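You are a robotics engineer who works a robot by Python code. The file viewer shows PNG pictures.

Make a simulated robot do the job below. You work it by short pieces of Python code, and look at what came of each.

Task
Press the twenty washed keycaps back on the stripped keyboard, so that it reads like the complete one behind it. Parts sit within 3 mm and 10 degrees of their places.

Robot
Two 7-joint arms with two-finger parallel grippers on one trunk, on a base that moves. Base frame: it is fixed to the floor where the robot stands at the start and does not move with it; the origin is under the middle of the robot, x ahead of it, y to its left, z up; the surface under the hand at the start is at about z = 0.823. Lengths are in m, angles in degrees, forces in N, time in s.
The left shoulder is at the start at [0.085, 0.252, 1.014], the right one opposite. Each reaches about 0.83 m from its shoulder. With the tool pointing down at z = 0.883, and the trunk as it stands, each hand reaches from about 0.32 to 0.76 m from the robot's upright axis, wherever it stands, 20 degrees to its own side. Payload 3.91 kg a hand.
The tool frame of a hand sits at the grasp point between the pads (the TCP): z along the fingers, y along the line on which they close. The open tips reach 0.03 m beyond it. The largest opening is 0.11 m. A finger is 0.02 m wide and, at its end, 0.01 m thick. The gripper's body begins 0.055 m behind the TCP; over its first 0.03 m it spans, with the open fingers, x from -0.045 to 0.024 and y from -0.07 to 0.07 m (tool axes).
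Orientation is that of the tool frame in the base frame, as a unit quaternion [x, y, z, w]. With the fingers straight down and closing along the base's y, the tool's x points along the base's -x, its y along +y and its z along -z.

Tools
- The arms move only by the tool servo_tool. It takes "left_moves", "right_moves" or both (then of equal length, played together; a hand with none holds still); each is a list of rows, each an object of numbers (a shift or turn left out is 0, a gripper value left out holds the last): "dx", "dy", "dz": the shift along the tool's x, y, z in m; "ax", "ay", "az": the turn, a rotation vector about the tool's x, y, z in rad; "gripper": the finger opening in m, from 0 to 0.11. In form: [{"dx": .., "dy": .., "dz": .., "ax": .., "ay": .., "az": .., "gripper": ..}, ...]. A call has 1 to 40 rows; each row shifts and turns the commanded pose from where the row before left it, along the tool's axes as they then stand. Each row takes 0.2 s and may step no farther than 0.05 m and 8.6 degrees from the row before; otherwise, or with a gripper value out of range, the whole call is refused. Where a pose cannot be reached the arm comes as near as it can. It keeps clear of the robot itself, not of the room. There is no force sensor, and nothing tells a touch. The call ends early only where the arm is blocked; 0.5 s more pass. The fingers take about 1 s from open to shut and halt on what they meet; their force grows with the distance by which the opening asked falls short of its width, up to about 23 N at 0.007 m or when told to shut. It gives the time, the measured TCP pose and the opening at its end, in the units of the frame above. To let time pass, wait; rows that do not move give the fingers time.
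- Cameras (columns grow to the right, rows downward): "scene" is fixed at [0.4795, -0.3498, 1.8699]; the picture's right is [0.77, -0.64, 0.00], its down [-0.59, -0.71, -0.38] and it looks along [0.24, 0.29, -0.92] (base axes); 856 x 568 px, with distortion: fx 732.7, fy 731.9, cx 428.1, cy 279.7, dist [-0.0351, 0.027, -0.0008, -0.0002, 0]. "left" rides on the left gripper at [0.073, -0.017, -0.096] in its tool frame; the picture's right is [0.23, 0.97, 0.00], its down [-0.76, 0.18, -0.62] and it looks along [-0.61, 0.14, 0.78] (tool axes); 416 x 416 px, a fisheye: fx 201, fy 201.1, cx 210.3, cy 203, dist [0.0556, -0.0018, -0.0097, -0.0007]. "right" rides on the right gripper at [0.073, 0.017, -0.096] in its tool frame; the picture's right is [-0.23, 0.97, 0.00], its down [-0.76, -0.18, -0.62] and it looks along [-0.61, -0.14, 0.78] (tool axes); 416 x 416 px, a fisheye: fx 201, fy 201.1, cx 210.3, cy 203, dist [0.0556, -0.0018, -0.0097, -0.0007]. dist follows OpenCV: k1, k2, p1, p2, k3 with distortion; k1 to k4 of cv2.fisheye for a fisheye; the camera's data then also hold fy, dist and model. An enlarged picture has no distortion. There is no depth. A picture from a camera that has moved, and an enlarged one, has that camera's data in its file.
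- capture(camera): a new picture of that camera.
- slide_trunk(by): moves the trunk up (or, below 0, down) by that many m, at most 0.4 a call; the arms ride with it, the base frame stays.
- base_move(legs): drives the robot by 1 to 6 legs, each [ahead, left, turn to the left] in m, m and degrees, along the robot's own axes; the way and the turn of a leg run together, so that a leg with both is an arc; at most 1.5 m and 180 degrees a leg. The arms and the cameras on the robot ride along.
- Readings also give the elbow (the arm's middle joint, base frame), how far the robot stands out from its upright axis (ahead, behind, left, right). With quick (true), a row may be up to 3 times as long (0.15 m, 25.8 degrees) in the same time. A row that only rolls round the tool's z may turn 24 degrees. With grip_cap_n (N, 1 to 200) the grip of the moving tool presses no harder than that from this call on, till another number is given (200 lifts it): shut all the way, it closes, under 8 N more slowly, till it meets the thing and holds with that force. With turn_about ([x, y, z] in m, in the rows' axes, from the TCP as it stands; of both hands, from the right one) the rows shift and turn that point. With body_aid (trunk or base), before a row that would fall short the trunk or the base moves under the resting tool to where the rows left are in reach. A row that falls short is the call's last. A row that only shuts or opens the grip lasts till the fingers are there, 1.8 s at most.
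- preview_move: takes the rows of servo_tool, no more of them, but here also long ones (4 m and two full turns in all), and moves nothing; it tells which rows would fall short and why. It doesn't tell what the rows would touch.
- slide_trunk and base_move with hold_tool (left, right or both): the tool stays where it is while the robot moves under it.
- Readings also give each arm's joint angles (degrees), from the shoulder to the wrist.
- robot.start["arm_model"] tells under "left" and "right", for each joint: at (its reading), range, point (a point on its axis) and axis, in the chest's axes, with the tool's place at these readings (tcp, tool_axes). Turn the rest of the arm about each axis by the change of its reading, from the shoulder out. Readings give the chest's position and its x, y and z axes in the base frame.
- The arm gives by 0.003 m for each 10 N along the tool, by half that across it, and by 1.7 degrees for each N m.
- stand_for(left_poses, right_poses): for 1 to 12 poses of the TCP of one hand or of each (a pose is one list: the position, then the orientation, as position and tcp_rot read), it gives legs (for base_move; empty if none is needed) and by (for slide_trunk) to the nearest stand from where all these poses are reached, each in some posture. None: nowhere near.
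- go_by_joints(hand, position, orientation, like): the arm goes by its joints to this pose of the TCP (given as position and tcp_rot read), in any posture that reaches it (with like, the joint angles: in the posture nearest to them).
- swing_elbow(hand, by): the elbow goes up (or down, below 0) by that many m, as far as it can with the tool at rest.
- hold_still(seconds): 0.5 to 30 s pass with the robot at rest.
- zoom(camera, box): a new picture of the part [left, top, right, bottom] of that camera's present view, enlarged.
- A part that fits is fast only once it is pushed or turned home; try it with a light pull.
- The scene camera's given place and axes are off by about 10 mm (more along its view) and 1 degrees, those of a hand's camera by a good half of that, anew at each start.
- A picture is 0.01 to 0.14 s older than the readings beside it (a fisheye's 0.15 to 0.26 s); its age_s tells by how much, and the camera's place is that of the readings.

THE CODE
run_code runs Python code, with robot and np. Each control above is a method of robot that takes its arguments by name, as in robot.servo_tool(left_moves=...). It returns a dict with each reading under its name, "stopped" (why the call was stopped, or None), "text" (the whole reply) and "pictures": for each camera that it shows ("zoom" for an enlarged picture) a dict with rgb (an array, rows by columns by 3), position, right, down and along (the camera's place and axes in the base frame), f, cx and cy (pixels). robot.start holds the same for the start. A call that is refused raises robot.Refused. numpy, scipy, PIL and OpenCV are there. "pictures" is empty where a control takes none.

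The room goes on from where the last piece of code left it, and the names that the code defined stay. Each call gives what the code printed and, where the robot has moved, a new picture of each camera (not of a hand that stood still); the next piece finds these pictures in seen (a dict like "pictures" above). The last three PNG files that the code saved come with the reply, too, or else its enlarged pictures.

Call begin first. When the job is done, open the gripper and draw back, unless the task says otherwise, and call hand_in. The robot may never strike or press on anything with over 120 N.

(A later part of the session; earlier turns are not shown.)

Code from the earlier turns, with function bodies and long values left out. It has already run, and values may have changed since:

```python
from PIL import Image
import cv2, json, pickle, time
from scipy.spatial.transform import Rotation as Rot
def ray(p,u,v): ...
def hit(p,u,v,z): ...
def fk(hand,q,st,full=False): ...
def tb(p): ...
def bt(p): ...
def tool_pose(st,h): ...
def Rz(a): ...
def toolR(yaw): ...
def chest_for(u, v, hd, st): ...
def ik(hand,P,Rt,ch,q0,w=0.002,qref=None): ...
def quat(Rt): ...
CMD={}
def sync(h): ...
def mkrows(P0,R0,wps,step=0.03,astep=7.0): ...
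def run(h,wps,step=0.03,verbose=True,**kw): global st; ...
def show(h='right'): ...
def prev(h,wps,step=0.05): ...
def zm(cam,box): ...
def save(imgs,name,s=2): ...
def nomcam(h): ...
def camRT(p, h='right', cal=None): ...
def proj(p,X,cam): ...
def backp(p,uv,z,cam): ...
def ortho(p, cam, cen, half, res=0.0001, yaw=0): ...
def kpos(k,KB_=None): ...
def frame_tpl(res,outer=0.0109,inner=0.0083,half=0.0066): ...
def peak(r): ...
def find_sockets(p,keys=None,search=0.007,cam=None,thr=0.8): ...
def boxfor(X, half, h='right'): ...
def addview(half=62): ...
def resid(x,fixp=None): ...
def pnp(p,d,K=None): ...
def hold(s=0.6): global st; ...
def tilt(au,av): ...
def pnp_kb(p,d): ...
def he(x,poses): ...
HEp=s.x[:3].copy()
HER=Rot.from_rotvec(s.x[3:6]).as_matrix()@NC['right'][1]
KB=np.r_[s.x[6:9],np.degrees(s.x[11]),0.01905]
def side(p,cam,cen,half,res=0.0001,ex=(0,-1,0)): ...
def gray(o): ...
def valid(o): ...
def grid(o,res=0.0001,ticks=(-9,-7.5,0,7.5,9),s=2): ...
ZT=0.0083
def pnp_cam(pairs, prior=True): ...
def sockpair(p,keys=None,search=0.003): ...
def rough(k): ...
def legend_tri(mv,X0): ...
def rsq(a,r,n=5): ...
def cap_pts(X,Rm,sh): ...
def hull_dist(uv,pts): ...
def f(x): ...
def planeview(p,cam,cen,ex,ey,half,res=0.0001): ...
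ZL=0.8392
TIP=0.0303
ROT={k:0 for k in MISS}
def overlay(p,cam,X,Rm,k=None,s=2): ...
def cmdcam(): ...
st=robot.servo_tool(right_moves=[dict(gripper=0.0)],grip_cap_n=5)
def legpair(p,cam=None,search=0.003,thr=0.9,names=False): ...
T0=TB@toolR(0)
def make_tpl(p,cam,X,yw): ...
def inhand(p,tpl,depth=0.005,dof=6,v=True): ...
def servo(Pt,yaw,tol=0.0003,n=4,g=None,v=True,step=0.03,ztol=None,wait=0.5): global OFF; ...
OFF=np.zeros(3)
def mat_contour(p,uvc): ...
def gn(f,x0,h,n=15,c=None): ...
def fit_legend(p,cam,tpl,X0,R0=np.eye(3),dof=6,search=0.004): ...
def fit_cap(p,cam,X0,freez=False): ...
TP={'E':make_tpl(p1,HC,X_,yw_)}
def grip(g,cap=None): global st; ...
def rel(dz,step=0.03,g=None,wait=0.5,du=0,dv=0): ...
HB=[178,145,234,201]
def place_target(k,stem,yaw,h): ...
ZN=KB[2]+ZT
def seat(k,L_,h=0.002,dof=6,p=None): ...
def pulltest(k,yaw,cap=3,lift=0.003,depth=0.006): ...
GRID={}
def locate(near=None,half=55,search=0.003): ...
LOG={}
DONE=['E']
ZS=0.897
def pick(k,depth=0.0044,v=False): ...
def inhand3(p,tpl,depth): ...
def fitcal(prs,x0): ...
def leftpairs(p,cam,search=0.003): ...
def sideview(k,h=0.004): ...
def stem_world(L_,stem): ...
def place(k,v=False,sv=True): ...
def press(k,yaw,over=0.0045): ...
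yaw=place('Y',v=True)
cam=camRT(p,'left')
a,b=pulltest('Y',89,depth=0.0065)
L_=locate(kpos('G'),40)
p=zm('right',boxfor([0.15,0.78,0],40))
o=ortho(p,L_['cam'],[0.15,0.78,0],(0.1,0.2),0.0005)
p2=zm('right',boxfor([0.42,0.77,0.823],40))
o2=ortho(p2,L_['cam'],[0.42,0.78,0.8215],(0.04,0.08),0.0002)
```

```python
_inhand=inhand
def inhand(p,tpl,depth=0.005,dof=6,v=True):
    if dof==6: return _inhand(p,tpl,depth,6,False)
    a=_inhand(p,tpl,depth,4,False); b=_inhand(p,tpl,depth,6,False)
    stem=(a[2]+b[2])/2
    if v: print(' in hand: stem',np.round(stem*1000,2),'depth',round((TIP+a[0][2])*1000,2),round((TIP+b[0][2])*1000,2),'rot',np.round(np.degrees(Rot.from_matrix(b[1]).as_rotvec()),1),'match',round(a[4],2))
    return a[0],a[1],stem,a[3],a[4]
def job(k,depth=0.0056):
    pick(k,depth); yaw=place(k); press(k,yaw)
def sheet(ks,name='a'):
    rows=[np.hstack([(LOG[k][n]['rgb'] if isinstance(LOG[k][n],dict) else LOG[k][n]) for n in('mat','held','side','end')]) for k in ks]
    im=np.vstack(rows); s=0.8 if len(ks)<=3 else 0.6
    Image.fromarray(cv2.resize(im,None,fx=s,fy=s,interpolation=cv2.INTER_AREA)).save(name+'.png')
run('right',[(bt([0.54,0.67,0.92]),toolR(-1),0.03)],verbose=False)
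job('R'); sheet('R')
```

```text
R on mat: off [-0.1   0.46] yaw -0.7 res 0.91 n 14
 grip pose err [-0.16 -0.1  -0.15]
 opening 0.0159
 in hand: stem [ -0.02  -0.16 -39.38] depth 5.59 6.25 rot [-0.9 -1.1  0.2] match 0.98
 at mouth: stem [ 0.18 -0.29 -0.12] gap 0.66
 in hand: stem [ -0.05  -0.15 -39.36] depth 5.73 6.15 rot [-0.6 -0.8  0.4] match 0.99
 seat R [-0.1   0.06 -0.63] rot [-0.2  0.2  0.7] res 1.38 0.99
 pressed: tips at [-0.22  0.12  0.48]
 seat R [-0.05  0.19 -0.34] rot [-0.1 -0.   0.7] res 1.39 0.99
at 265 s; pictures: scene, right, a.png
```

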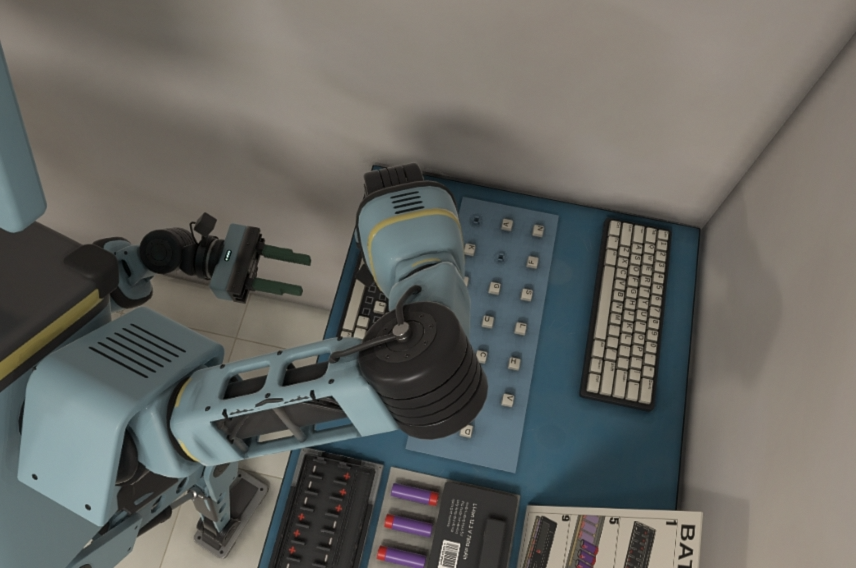

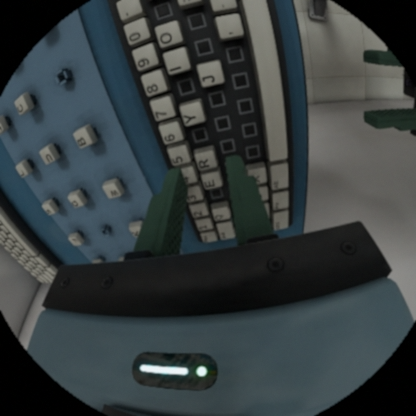

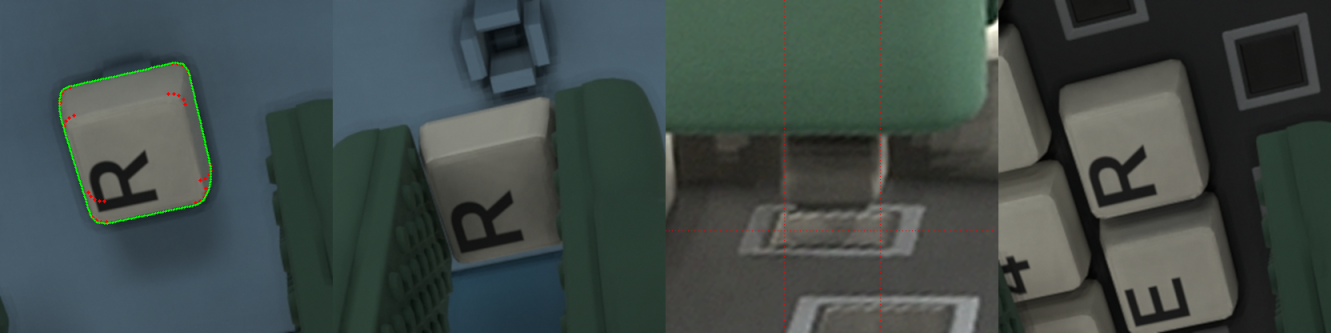

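```python
prev('right',[(bt([*GRID['T'][:2],ZS]),toolR(-1)),(bt([*GRID['T'][:2],0.864]),toolR(-1))])
pick('T',0.0056); show(); yaw=place('T'); press('T',yaw); sheet('T')
```

```text
every row is in reach
T on mat: off [ 0.05 -0.5 ] yaw -0.8 res 0.92 n 11
 grip pose err [ 0.48  0.4  -0.21]
 opening 0.0162
right at [0.5446 0.3777 0.897 ] err mm [ 2.4  0.3 -3.9] rot [ 0.15  0.07 -0.01] open 0.0162 elbow [0.5  0.14 1.27] q [51.8, 125.4, -52.8, 129.7, 103.1, -51.2, -1.7]
 in hand: stem [ -0.06  -0.87 -38.94] depth 6.32 6.39 rot [-1.3 -0.4 -0. ] match 0.96
 at mouth: stem [-0.18  0.07  0.67] gap 1.02
 in hand: stem [ -0.09  -0.81 -38.95] depth 6.32 6.38 rot [-0.9 -0.2  0.1] match 0.97
 seat T [-0.11  0.43 -0.45] rot [-0.  -0.1  0.2] res 2.15 0.99
 pressed: tips at [ 0.04 -0.59  0.33]
 seat T [-0.03  0.12 -0.16] rot [-0.  -0.   0.2] res 1.98 0.99
at 292 s; pictures: scene, right, a.png
```

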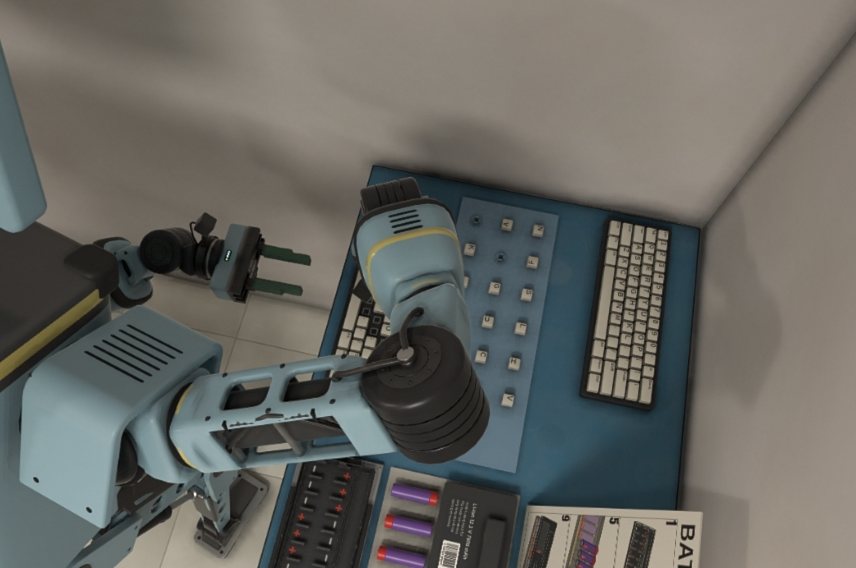

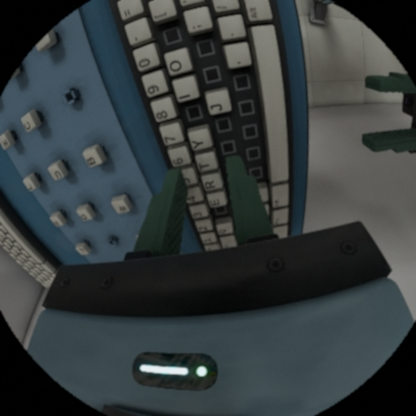

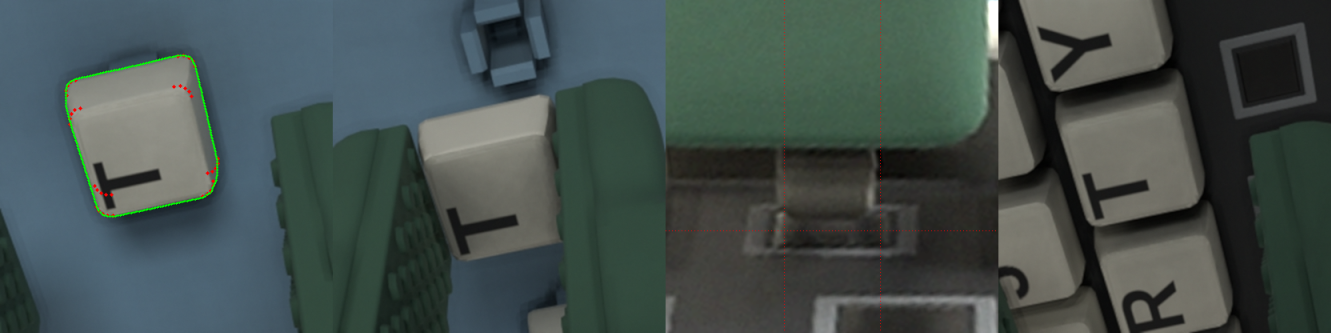

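```python
def fold():
    global OFF
    CMD['right']=(CMD['right'][0]-bt(OFF),CMD['right'][1]); OFF=np.zeros(3)
def job(k,depth=0.0055):
    fold(); pick(k,depth); yaw=place(k); show(); press(k,yaw)
job('W'); sheet('W')
```

```text
W on mat: off [-0.05  0.18] yaw -0.7 res 0.82 n 10
 grip pose err [-0.17 -0.3  -0.26]
 opening 0.0162
 in hand: stem [ -0.28  -0.3  -40.  ] depth 4.9 5.7 rot [-1.1  1.9  0.3] match 0.9
 at mouth: stem [-0.31  0.33 -0.49] gap 0.91
 in hand: stem [ -0.35  -0.42 -39.84] depth 5.01 5.89 rot [-1.2  2.3  0.3] match 0.9
 seat W [ 0.08  0.14 -0.36] rot [-0.2  0.3  0.1] res 2.11 0.98
right at [0.4542 0.6332 0.8822] err mm [ 1.4  1.4 -0.3] rot [-0.   -0.    0.02] open 0.0223 elbow [0.51 0.39 1.25] q [-19.0, 134.3, 22.8, 106.0, 113.0, -52.5, 111.4]
 pressed: tips at [-0.33  0.02  0.57]
 seat W [ 0.39 -0.03 -0.72] rot [ 0.2 -0.   0.2] res 3.41 0.98
at 321 s; pictures: scene, right, a.png
```

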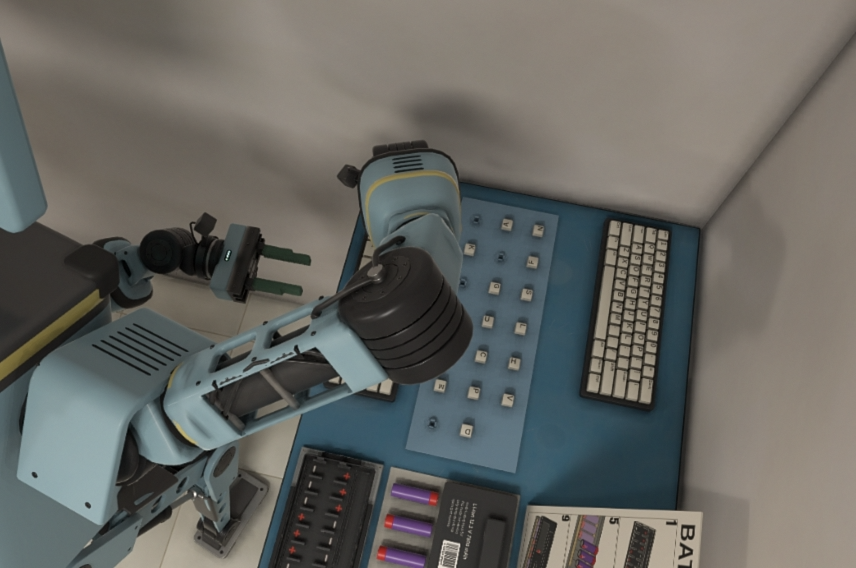

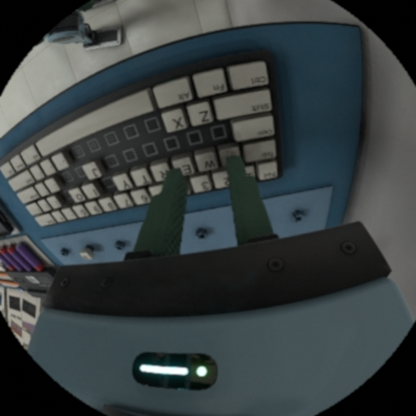

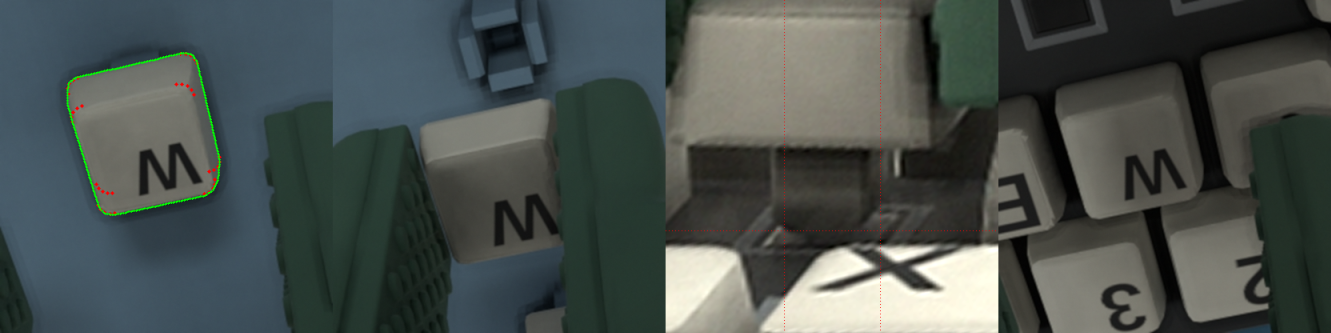

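```python
_make_tpl=make_tpl
def make_tpl(p,cam,X,yw):
    t=_make_tpl(p,cam,X,yw); keep=t['pts'][:,0]>-0.0045
    t['pts']=t['pts'][keep]; t['val']=t['val'][keep]; t['m'][68+42:]=0
    return t
job('U'); job('P'); sheet('UP')
```

```text
U on mat: off [0.22 0.08] yaw -0.7 res 0.83 n 16
 grip pose err [-0.06 -0.12  0.38]
 opening 0.0162
 in hand: stem [  0.16   0.26 -40.64] depth 4.52 4.8 rot [-0.6 -0.4  0.4] match 0.95
 at mouth: stem [ 0.07 -0.1  -0.98] gap 1.05
 in hand: stem [  0.18   0.19 -40.56] depth 4.58 4.89 rot [-0.7 -0.6  0.4] match 0.95
 seat U [ 0.06  0.06 -0.74] rot [-0.5  0.3  0.5] res 2.42 0.98
right at [0.4512 0.5367 0.8816] err mm [ 0.6 -0.9 -1.4] rot [ 0.25 -0.26  0.18] open 0.0217 elbow [0.56 0.28 1.22] q [-6.1, 115.0, 16.6, 124.4, 95.7, -61.6, 120.4]
 pressed: tips at [-0.3  -0.58  0.29]
 seat U [ 0.25  0.03 -0.42] rot [-0.   0.1  0.3] res 1.63 1.0
Traceback (most recent call last):
  File "code52", line 6, in job
    fold(); pick(k,depth); yaw=place(k); show(); press(k,yaw)
            ~~~~^^^^^^^^^
  File "code43", line 22, in pick
    L_=servo([X0[0],X0[1],ZS],-1,n=1,g=0.03,v=v)
  File "code33", line 48, in servo
    L_=locate(); err=L_['P']-Pt
  File "code43", line 13, in locate
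    if n<3: raise RuntimeError('cannot locate')
            ^^^^^^^^^^^^^^^^^^^^^^^^^^^^^^^^^^^
RuntimeError: cannot locate
at 357 s; pictures: scene, right, 757_zoom.png, 761_zoom.png, 762_zoom.png
```

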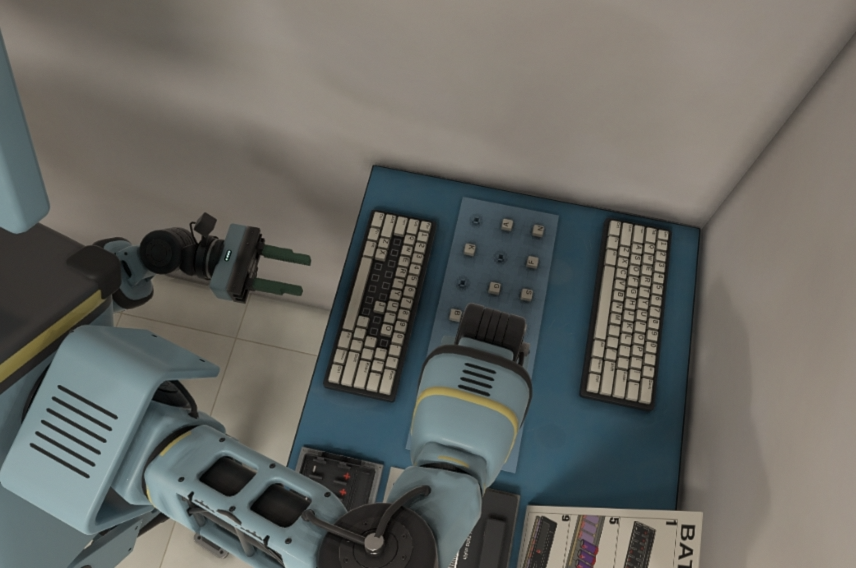

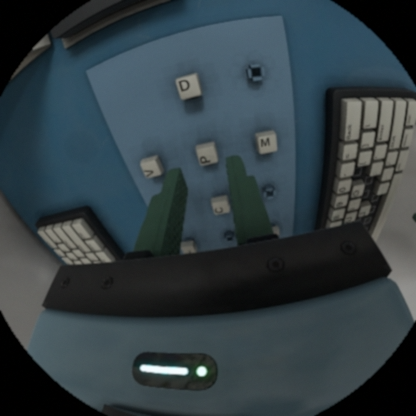

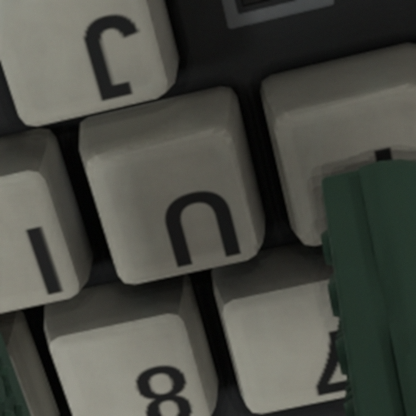

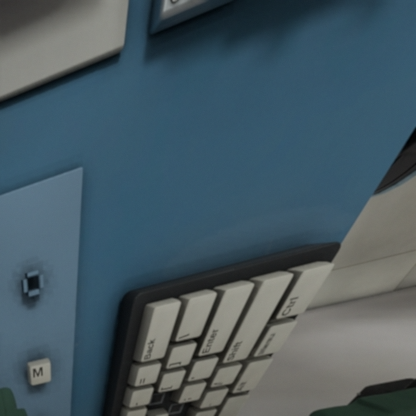

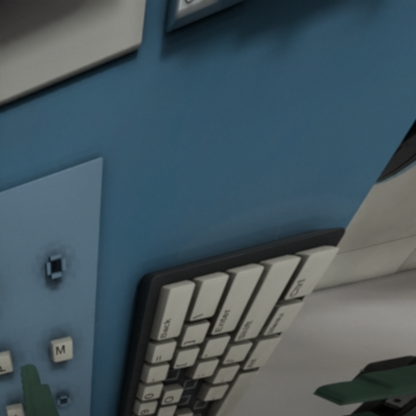

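```python
def locate(near=None,half=55,search=0.003):
    P,Rt=tool_pose(st,'right'); c=tb(P+Rt@HEp); prs=[]
    kx=np.clip(6.25-(Rz(-KB[3])@((c*0.65+tb(P)*0.35)-KB[:3]))[1]/0.01905,2.0,13.5)
    if near is None and tb(P)[0]>0.52:
        kx=np.clip(kx,3.5,12.5)
        for dx in (0.8,-1.8):
            p=zm('right',boxfor(kpos((kx+dx,1.0))+[0,0,ZT],24)); prs.append(legpair(p,search=0.004,thr=0.87))
    else:
        near=kpos((kx,0.6)) if near is None else near
        p=zm('right',boxfor(near,half)); prs=[legpair(p,search=search)]
        if len(prs[0][1])<6:
            prs.append(legpair(zm('right',boxfor(near,78)),search=0.005))
    prs=[q for q in prs if len(q[1])]; n=sum(len(q[1]) for q in prs)
    if n<4: raise RuntimeError('cannot locate')
    cam,x,e=pnp_cam(prs); Rt=cam[1]@HER.T
    if e>0.6 or np.abs(x[:3]).max()>0.004: raise RuntimeError(f'poor location {e} {x}')
    return dict(P=cam[0]-Rt@HEp,R=Rt,cam=cam,n=n,e=e,p=p)
L_=locate(); print(L_['P'],L_['n'],L_['e']); show()
job('P'); sheet('UP')
```

```text
[0.5957 0.4332 0.8966] 21 0.1134163897644821
right at [0.5958 0.4336 0.8956] err mm [ 1.1  0.7 -1.4] rot [ 0.11 -0.04 -0.01] open 0.0299 elbow [0.54 0.16 1.22] q [47.6, 113.5, -41.2, 114.7, 103.3, -62.3, -4.7]
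P on mat: off [ 0.16 -0.44] yaw -0.7 res 0.9 n 18
 grip pose err [ 0.2   0.35 -0.03]
 opening 0.0162
 in hand: stem [ -0.01  -0.66 -39.93] depth 4.54 6.19 rot [-1.9 -0.4 -0.2] match 0.95
 at mouth: stem [ 0.28 -0.05 -0.66] gap 0.68
 in hand: stem [  0.01  -0.65 -39.97] depth 4.47 6.18 rot [-2.  -0.6 -0.4] match 0.95
 seat P [ 0.25  0.41 -0.84] rot [ 0.2 -0.2  0.2] res 2.95 0.99
right at [0.4511 0.4818 0.8819] err mm [ 1.1  0.6 -0.9] rot [ 0.11 -0.04  0.19] open 0.0221 elbow [0.57 0.2  1.11] q [30.7, 92.1, -9.9, 133.5, 85.7, -82.3, 29.6]
 pressed: tips at [-0.46  0.45  0.35]
 seat P [ 0.12  0.41 -0.94] rot [ 0.3 -0.1  0.3] res 2.36 0.99
at 384 s; pictures: scene, right, a.png
```

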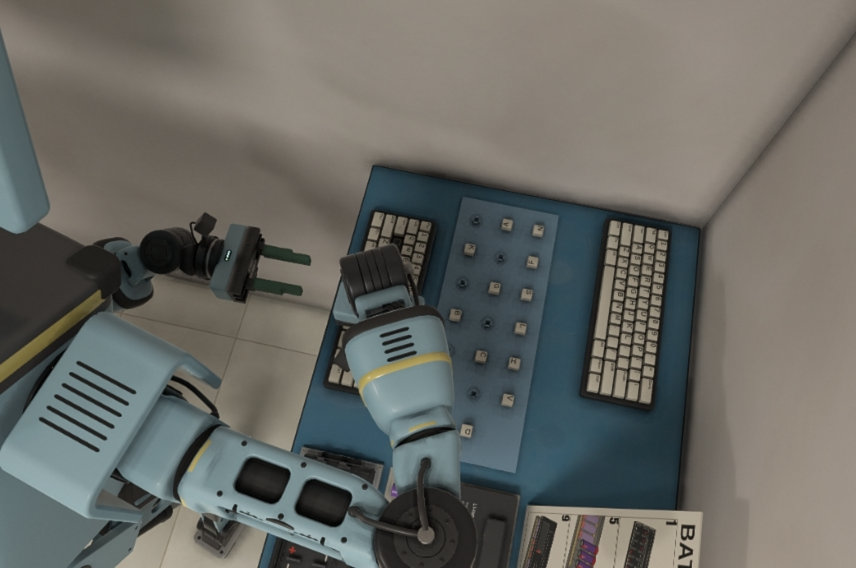

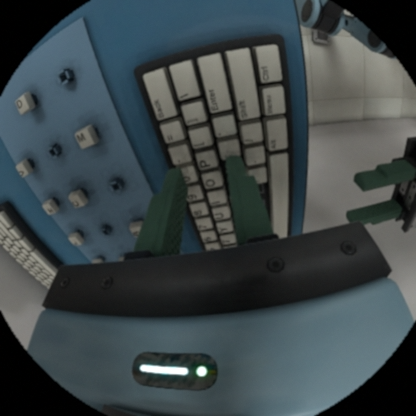

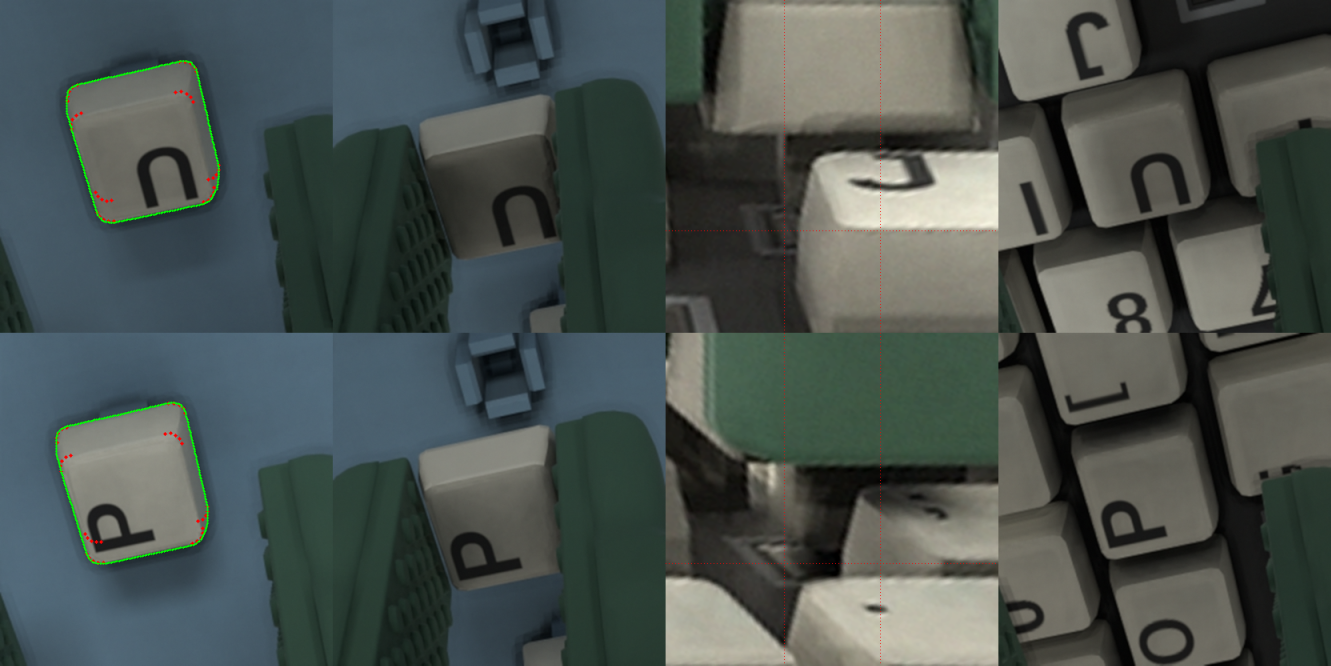

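```python
def inhand(p,tpl,depth=0.005,dof=6,v=True):
    if dof==6: return _inhand(p,tpl,depth,6,False)
    a=_inhand(p,tpl,depth,4,False); b=_inhand(p,tpl,depth,6,False)
    stem=(a[2]+b[2])/2
    if v: print(' in hand: stem',np.round(stem*1000,2),'depth',round((TIP+a[0][2])*1000,2),round((TIP+b[0][2])*1000,2),'rot',np.round(np.degrees(Rot.from_matrix(b[1]).as_rotvec()),1),'match',round(a[4],2))
    return (a[0]+b[0])/2,a[1],stem,a[3],a[4]
def unwind(k):
    X=kpos(k)
    if ROT[k]==180:
        run('right',[(bt([X[0]+0.03,min(X[1],0.6),ZS+0.005]),CMD['right'][1])],verbose=False)
        run('right',[(CMD['right'][0],toolR(89)),(CMD['right'][0],toolR(-1))],verbose=False)
    elif ROT[k]!=0:
        run('right',[(bt([X[0]+0.03,min(X[1],0.6),ZS+0.005]),toolR(-1))],verbose=False)
def job(k,depth=0.0055):
    fold(); pick(k,depth); show(); yaw=place(k); show(); press(k,yaw); fold(); unwind(k)
job('F'); sheet('F')
```

```text
F on mat: off [0.02 0.02] yaw -0.7 res 0.69 n 12
 grip pose err [-0.83 -0.45 -0.46]
 opening 0.0158
right at [0.6473 0.6548 0.8983] err mm [-0.4 -0.1 -0.2] rot [ 0.25  0.03 -0.01] open 0.0158 elbow [0.54 0.38 1.02] q [86.8, 53.5, -34.5, 65.8, 60.3, -106.3, -15.3]
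 in hand: stem [ -0.3   -0.32 -38.42] depth 6.71 7.04 rot [-0.8 -0.1  0.5] match 0.98
 at mouth: stem [0.09 0.43 1.7 ] gap 1.52
 at mouth: stem [0.11 0.41 0.66] gap 0.48
 in hand: stem [ -0.3   -0.32 -38.41] depth 6.73 7.04 rot [-0.9 -0.2  0.5] match 0.98
 seat F [0.13 0.4  0.83] rot [0.  0.2 1.3] res 1.64 0.99
right at [0.4341 0.5897 0.8828] err mm [1.4 0.2 0.8] rot [-0.   -0.    0.01] open 0.022 elbow [0.56 0.31 1.02] q [78.7, 65.0, -47.9, 116.9, 77.5, -100.8, -148.8]
 pressed: tips at [-0.03 -0.03  0.22]
 seat F [0.18 0.27 0.63] rot [-0.3 -0.2  1.5] res 1.53 0.98
at 427 s; pictures: scene, right, a.png
```

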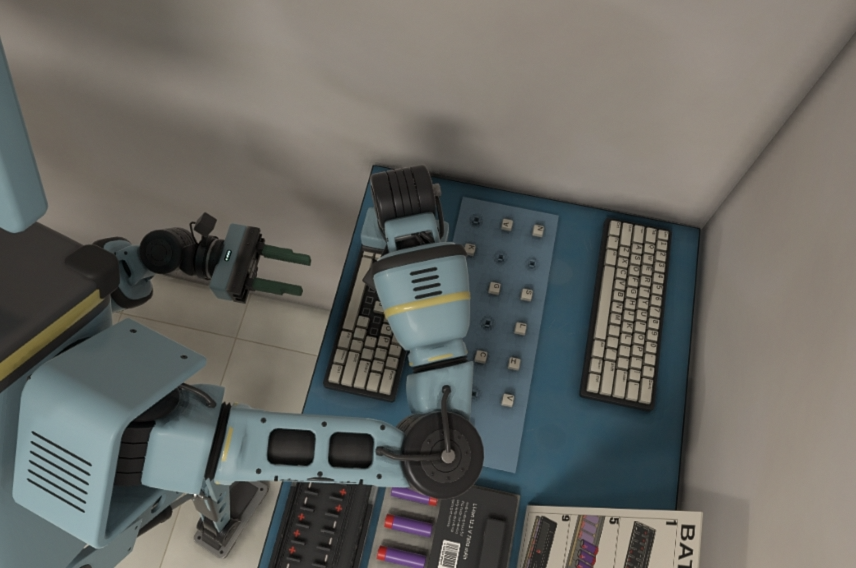

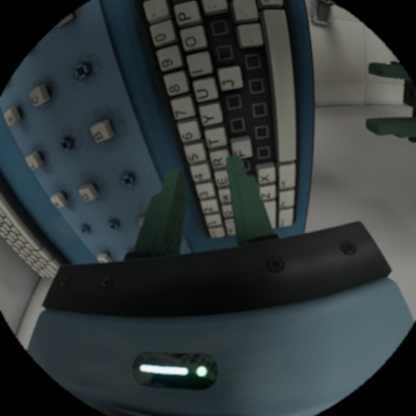

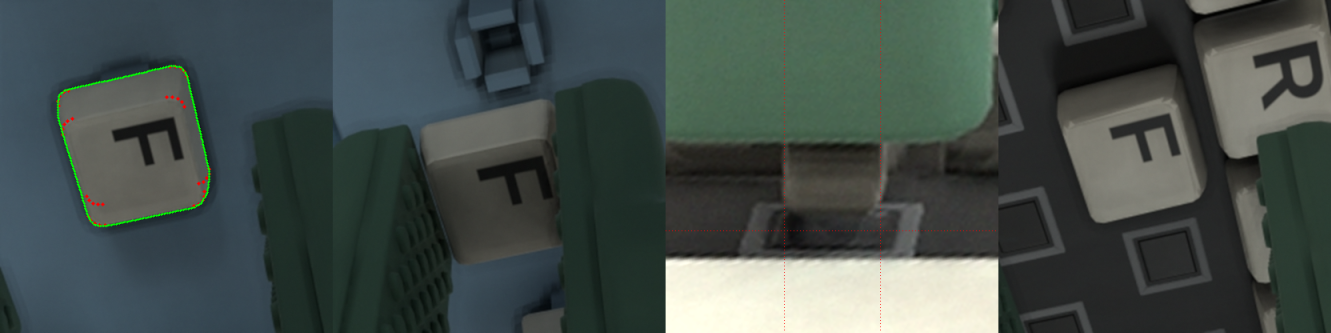

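```python
run('right',[(bt([0.59,0.67,0.905]),toolR(-1),0.03)],verbose=False); show()
job('A'); sheet('A')
```

```text
right at [0.5903 0.6702 0.9055] err mm [0.3 0.2 0.5] rot [-0.15 -0.07 -0.12] open 0.0302 elbow [0.54 0.37 1.02] q [88.6, 54.7, -42.5, 76.0, 67.2, -106.1, -3.1]
A on mat: off [0.12 0.34] yaw -0.7 res 0.75 n 13
 grip pose err [-0.14  0.29 -0.05]
Traceback (most recent call last):
  File "code56", line 3, in <module>
    job('A'); sheet('A')
    ~~~^^^^^
  File "code55", line 16, in job
    fold(); pick(k,depth); show(); yaw=place(k); show(); press(k,yaw); fold(); unwind(k)
            ~~~~^^^^^^^^^
  File "code43", line 33, in pick
    if abs(a[0][2]-b[0][2])>0.0006 or b[4]<0.85: raise RuntimeError('slipping')
                                                 ^^^^^^^^^^^^^^^^^^^^^^^^^^^^^^
RuntimeError: slipping
at 437 s; pictures: scene, right, 922_zoom.png, 925_zoom.png, 928_zoom.png
```

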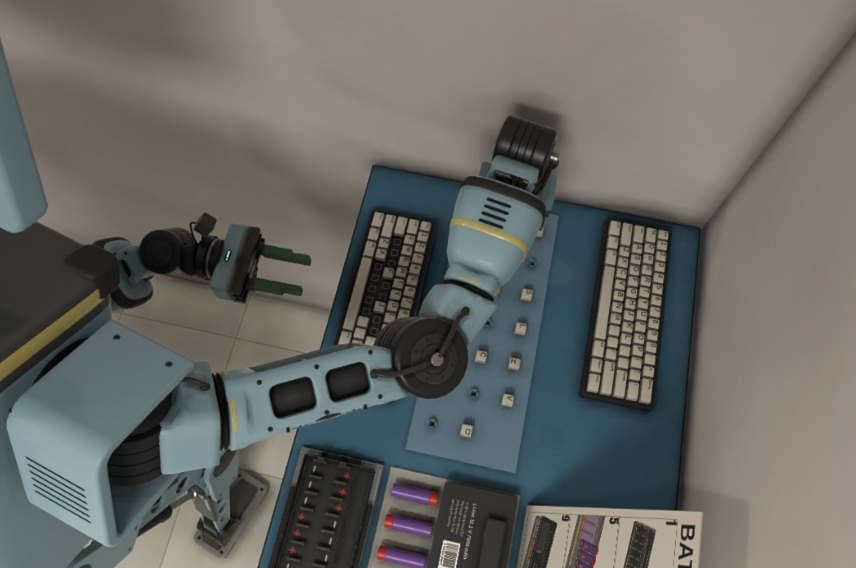

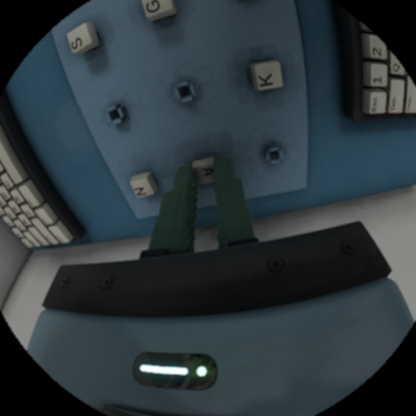

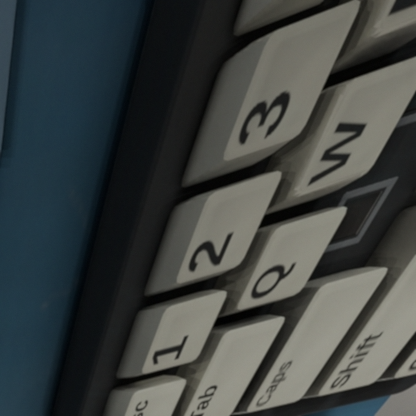

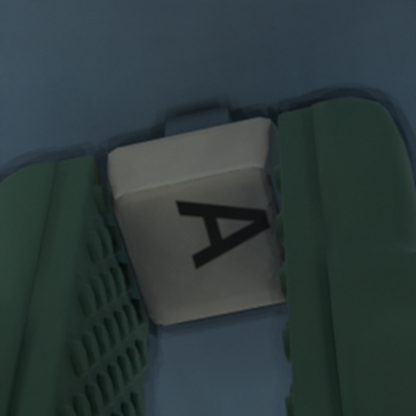

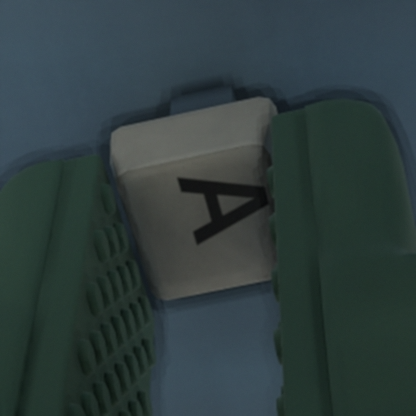

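```python
show(); print(locate()['P']-GRID['A']-[0,0,TIP])
def pick2(k,depth=0.0056):
    for att in range(3):
        try: return pick(k,depth+0.0004*att)
        except RuntimeError as ex:
            z=tb(CMD['right'][0])[2]-OFF[2]
            if str(ex)!='slipping' or z>0.872: raise
            print(' slipped in the holder, again'); grip(0.03); rel(0.015,wait=0)
    raise RuntimeError('no grip')
def job(k,depth=0.0056):
    fold(); pick2(k,depth); yaw=place(k); show(); press(k,yaw); fold(); unwind(k)
grip(0.03); rel(0.015,wait=0)
job('A',0.0058); sheet('A')
```

```text
right at [0.6004 0.7127 0.8682] err mm [ 0.5 -0.9  1. ] rot [-0.01 -0.36 -0.12] open 0.0149 elbow [0.52 0.42 1.02] q [91.7, 46.2, -45.1, 60.8, 61.1, -100.7, -9.6]
[ 0.0005  0.0006 -0.0009]
A on mat: off [0.64 0.51] yaw -0.7 res 0.77 n 15
 grip pose err [-0.32  0.18  0.06]
 opening 0.0164
Traceback (most recent call last):
  File "code57", line 14, in <module>
    job('A',0.0058); sheet('A')
    ~~~^^^^^^^^^^^^
  File "code57", line 12, in job
    fold(); pick2(k,depth); yaw=place(k); show(); press(k,yaw); fold(); unwind(k)
            ~~~~~^^^^^^^^^
  File "code57", line 5, in pick2
    try: return pick(k,depth+0.0004*att)
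                ~~~~^^^^^^^^^^^^^^^^^^^^
  File "code43", line 36, in pick
    if abs(c[0][2]-b[0][2])>0.0006 or c[4]<0.85: raise RuntimeError('slipping')
                                                 ^^^^^^^^^^^^^^^^^^^^^^^^^^^^^^
RuntimeError: slipping
at 450 s; pictures: scene, right, 958_zoom.png, 961_zoom.png, 965_zoom.png
```

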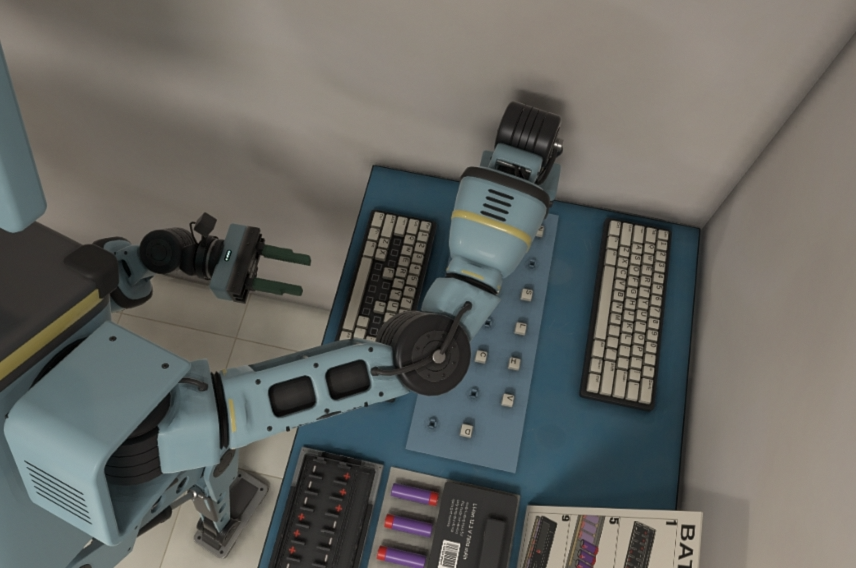

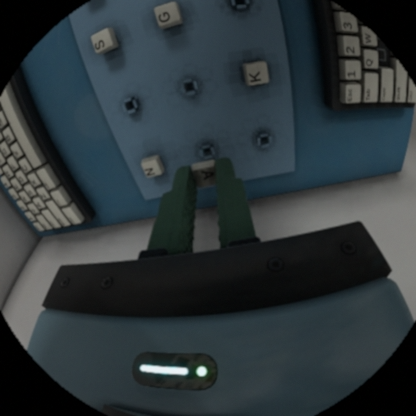

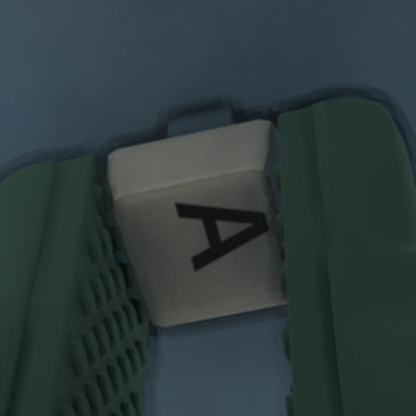

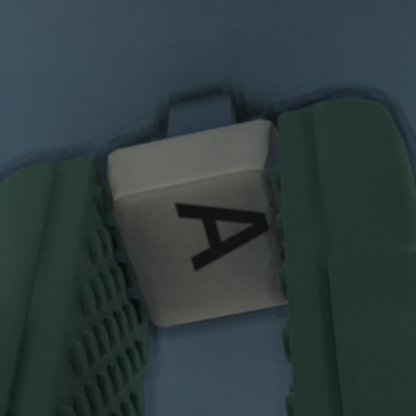

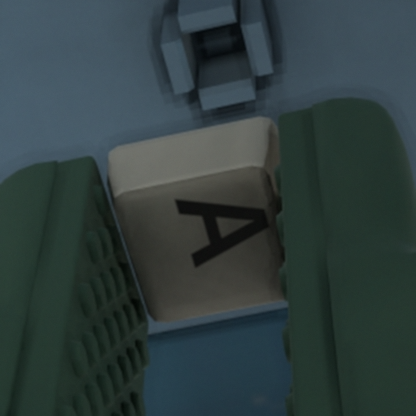

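```python
inhand(LOG['A']['held'],TP['A'],0.0055,4)
for i in range(2):
    hold(1.5); inhand(zm('right',HB),TP['A'],0.0055,4); print(st['right_opening'])
```

```text
in hand: stem [ -0.07  -0.34 -39.95] depth 5.23 5.47 rot [-0.2  0.8  0.3] match 0.98
 in hand: stem [ -0.06  -0.32 -39.98] depth 5.2 5.44 rot [-0.2  0.8  0.2] match 0.98
0.0164
 in hand: stem [ -0.07  -0.31 -39.98] depth 5.23 5.41 rot [-0.2  0.9  0.3] match 0.98
0.0164
at 453 s; pictures: scene, 968_zoom.png, 970_zoom.png
```

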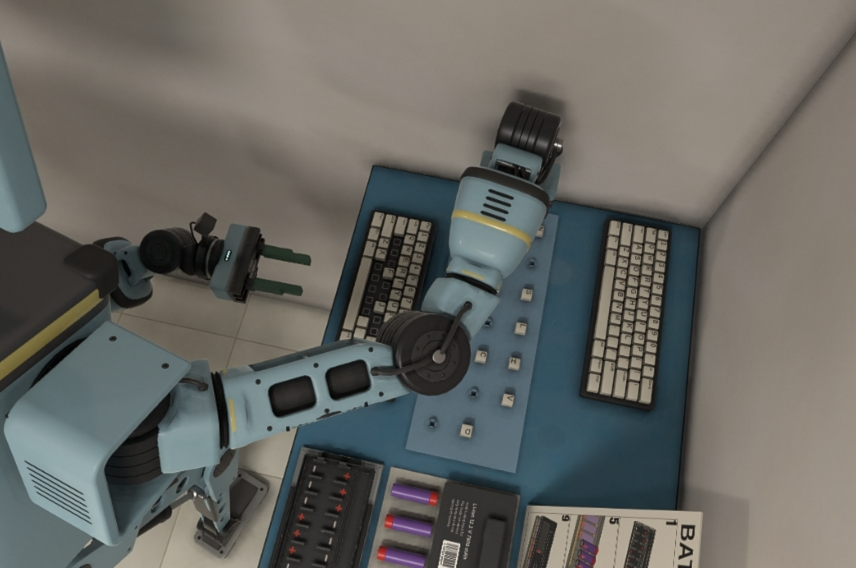

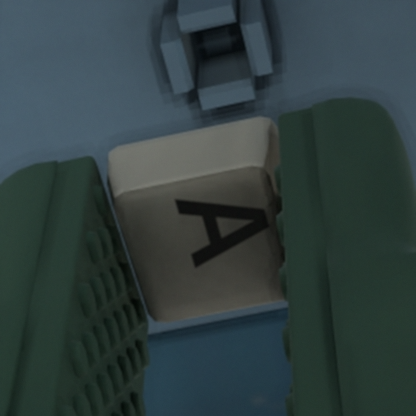

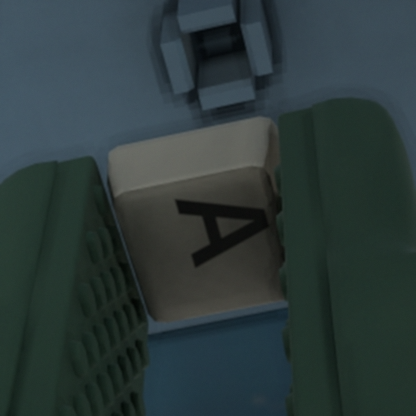

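```python
yaw=place('A'); show(); press('A',yaw); fold(); unwind('A'); sheet('A')
```

```text
in hand: stem [ -0.26  -0.6  -39.43] depth 5.58 6.16 rot [-0.3  1.5  0.6] match 0.98
 at mouth: stem [-0.3  -0.17 -0.33] gap 0.49
 in hand: stem [ -0.23  -0.61 -39.41] depth 5.64 6.14 rot [-0.3  1.2  0.5] match 0.98
 seat A [ 0.31  0.31 -0.07] rot [ 0.1 -0.7  0.5] res 1.64 0.99
right at [0.4329 0.6466 0.8815] err mm [-0.3 -0.  -1.6] rot [ 0.18 -0.18 -0.22] open 0.0219 elbow [0.54 0.37 1.01] q [86.1, 56.3, -53.2, 105.3, 74.8, -102.3, -152.3]
 pressed: tips at [-0.52  0.2   0.22]
 seat A [0.06 0.11 0.12] rot [ 0.1 -0.4  0.4] res 1.4 0.99
at 483 s; pictures: scene, right, a.png
```

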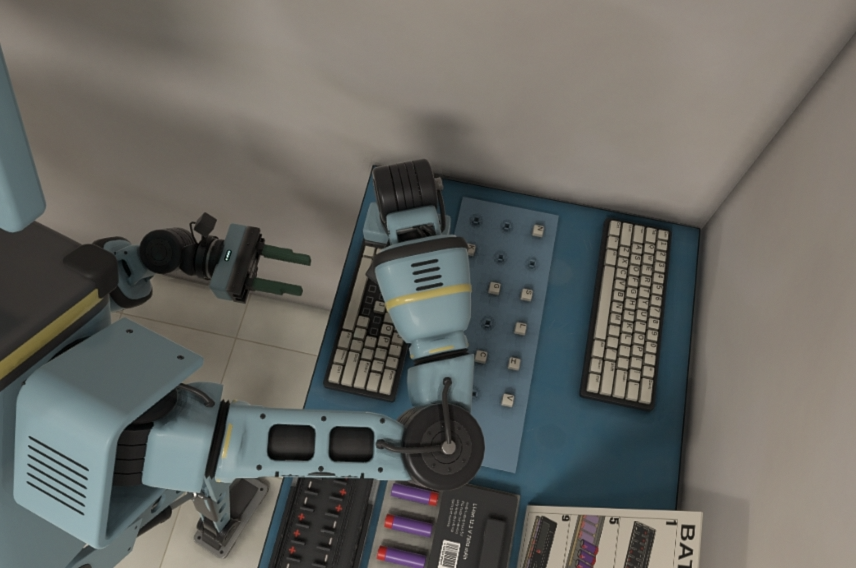

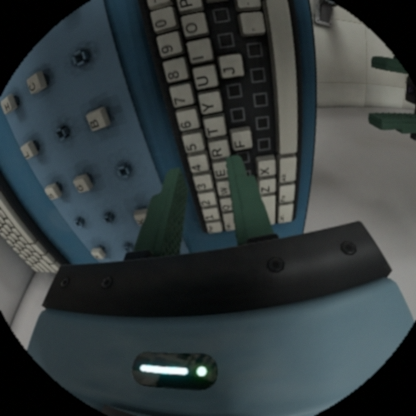

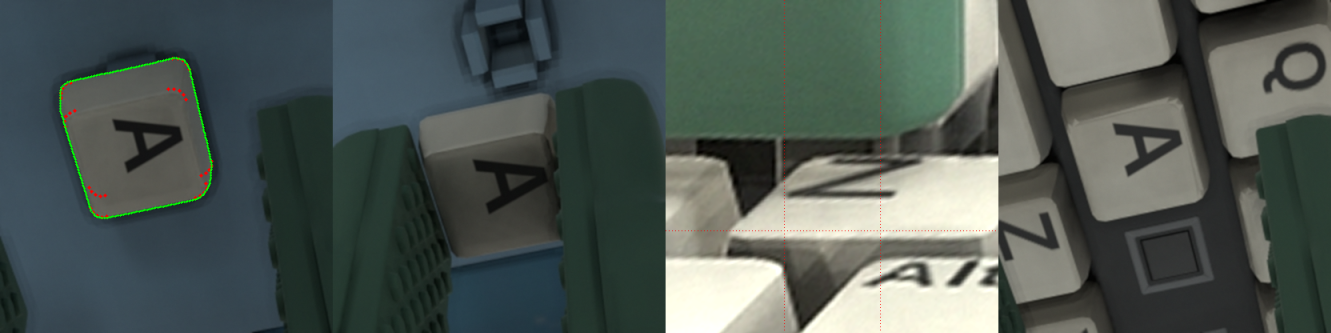

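```python
def pick(k,depth=0.0056,v=False):
    X0=GRID[k]; LOG[k]={}
    cur=tb(CMD['right'][0])-OFF
    if cur[2]<ZS-0.002: rel(ZS-cur[2],wait=0)
    L_=servo([X0[0],X0[1],ZS],-1,n=1,g=0.03,v=v)
    L_=servo([X0[0],X0[1],0.886],-1,n=1,v=v)
    ph=zm('right',boxfor(X0,26)); X,yw,e,kk=fit_cap(ph,L_['cam'],X0)
    print(k,'on mat: off',np.round(1000*(X-X0)[:2],2),'yaw',round(yw,1),'res',round(e,2),'n',L_['n'],'elbow',np.round(tb(st['right_elbow']),2)); LOG[k]['mat']=overlay(ph,L_['cam'],X,Rz(yw),kk,1)
    if np.abs(X-X0).max()>0.0012 or e>2.0 or abs(yw+1)>4: raise RuntimeError('cap not as expected')
    TP[k]=make_tpl(ph,L_['cam'],X,yw)
    Pt=np.array([X[0],X[1],ZL+TIP-depth]); L_=servo(Pt,-1,tol=0.0005,ztol=0.00045,n=5,step=0.008,v=v)
    print(' grip pose err',np.round(1000*(L_['P']-Pt),2))
    o=grip(0,3); hold(0.5); a=inhand(zm('right',HB),TP[k],depth,4,False)
    if not 0.015<o<0.017: raise RuntimeError(f'opening {o}')
    rel(0.004,0.0015,wait=0.8); b=inhand(zm('right',HB),TP[k],depth,4,False)
    if abs(a[0][2]-b[0][2])>0.0008 or b[4]<0.85 or st['right_opening']<0.0155: raise RuntimeError('slipping')
    rel(0.006,0.002,wait=0); rel(ZS+0.002-Pt[2]-0.010); LOG[k]['held']=zm('right',HB); c=inhand(LOG[k]['held'],TP[k],depth,4)
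    if abs(c[0][2]-b[0][2])>0.0012 or c[4]<0.85 or st['right_opening']<0.0155: raise RuntimeError('shifted after lift')
    return c
job('S'); job('D'); sheet('SD')
```

```text
S on mat: off [ 0.17 -0.01] yaw -0.7 res 0.75 n 9 elbow [0.56 0.31 1.03]
 grip pose err [-0.29 -0.19 -0.24]
 in hand: stem [ -0.13  -0.   -39.23] depth 5.75 6.38 rot [-1.1 -0.1  0.1] match 0.93
 in hand: stem [ -0.14   0.06 -39.22] depth 5.94 6.23 rot [-0.6  0.1  0.1] match 0.97
 at mouth: stem [-0.04 -0.11  0.03] gap 0.65
 in hand: stem [ -0.14   0.05 -39.21] depth 5.95 6.24 rot [-0.6  0.   0.1] match 0.97
 seat S [ 0.23  0.19 -0.24] rot [-0.   0.1  0.3] res 1.26 1.0
right at [0.4338 0.628  0.8813] err mm [-0.2 -0.5 -0.8] rot [-0.15 -0.07  0.06] open 0.0229 elbow [0.54 0.35 1.01] q [81.7, 58.1, -48.8, 109.0, 74.5, -103.6, 28.2]
 pressed: tips at [-0.56  0.04  0.46]
 seat S [-0.1   0.04  0.07] rot [-0.   0.   0.4] res 1.48 1.0
D on mat: off [ 0.21 -0.69] yaw -0.8 res 0.83 n 17 elbow [0.52 0.11 1.21]
 grip pose err [-0.56 -0.09  0.09]
 in hand: stem [ -0.09  -0.22 -39.4 ] depth 5.81 5.99 rot [-0.4 -0.3  0.2] match 0.99
 in hand: stem [ -0.1   -0.45 -39.27] depth 5.46 6.59 rot [-1.6 -0.5  0.1] match 0.97
 at mouth: stem [-0.24  0.15  0.6 ] gap 1.27
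 at mouth: stem [-0.53  1.1  -0.06] gap 0.62
 at mouth: stem [-0.27  0.02 -0.06] gap 0.61
 in hand: stem [ -0.12  -0.5  -39.2 ] depth 5.47 6.73 rot [-1.6 -0.5  0.3] match 0.96
 seat D [ 0.04 -0.06 -0.06] rot [ 0.4 -0.6 -0.4] res 4.13 0.99
right at [0.4327 0.6092 0.8821] err mm [ 0.4 -1.1  0.1] rot [ 0.1  -0.21 -0.33] open 0.0218 elbow [0.56 0.33 1.02] q [83.0, 62.4, -51.9, 113.1, 77.2, -100.9, -59.6]
 pressed: tips at [0.25 0.29 0.33]
 seat D [-0.03 -0.02 -0.08] rot [-0.  -0.3 -0.3] res 2.99 0.99
at 553 s; pictures: scene, a.png
```

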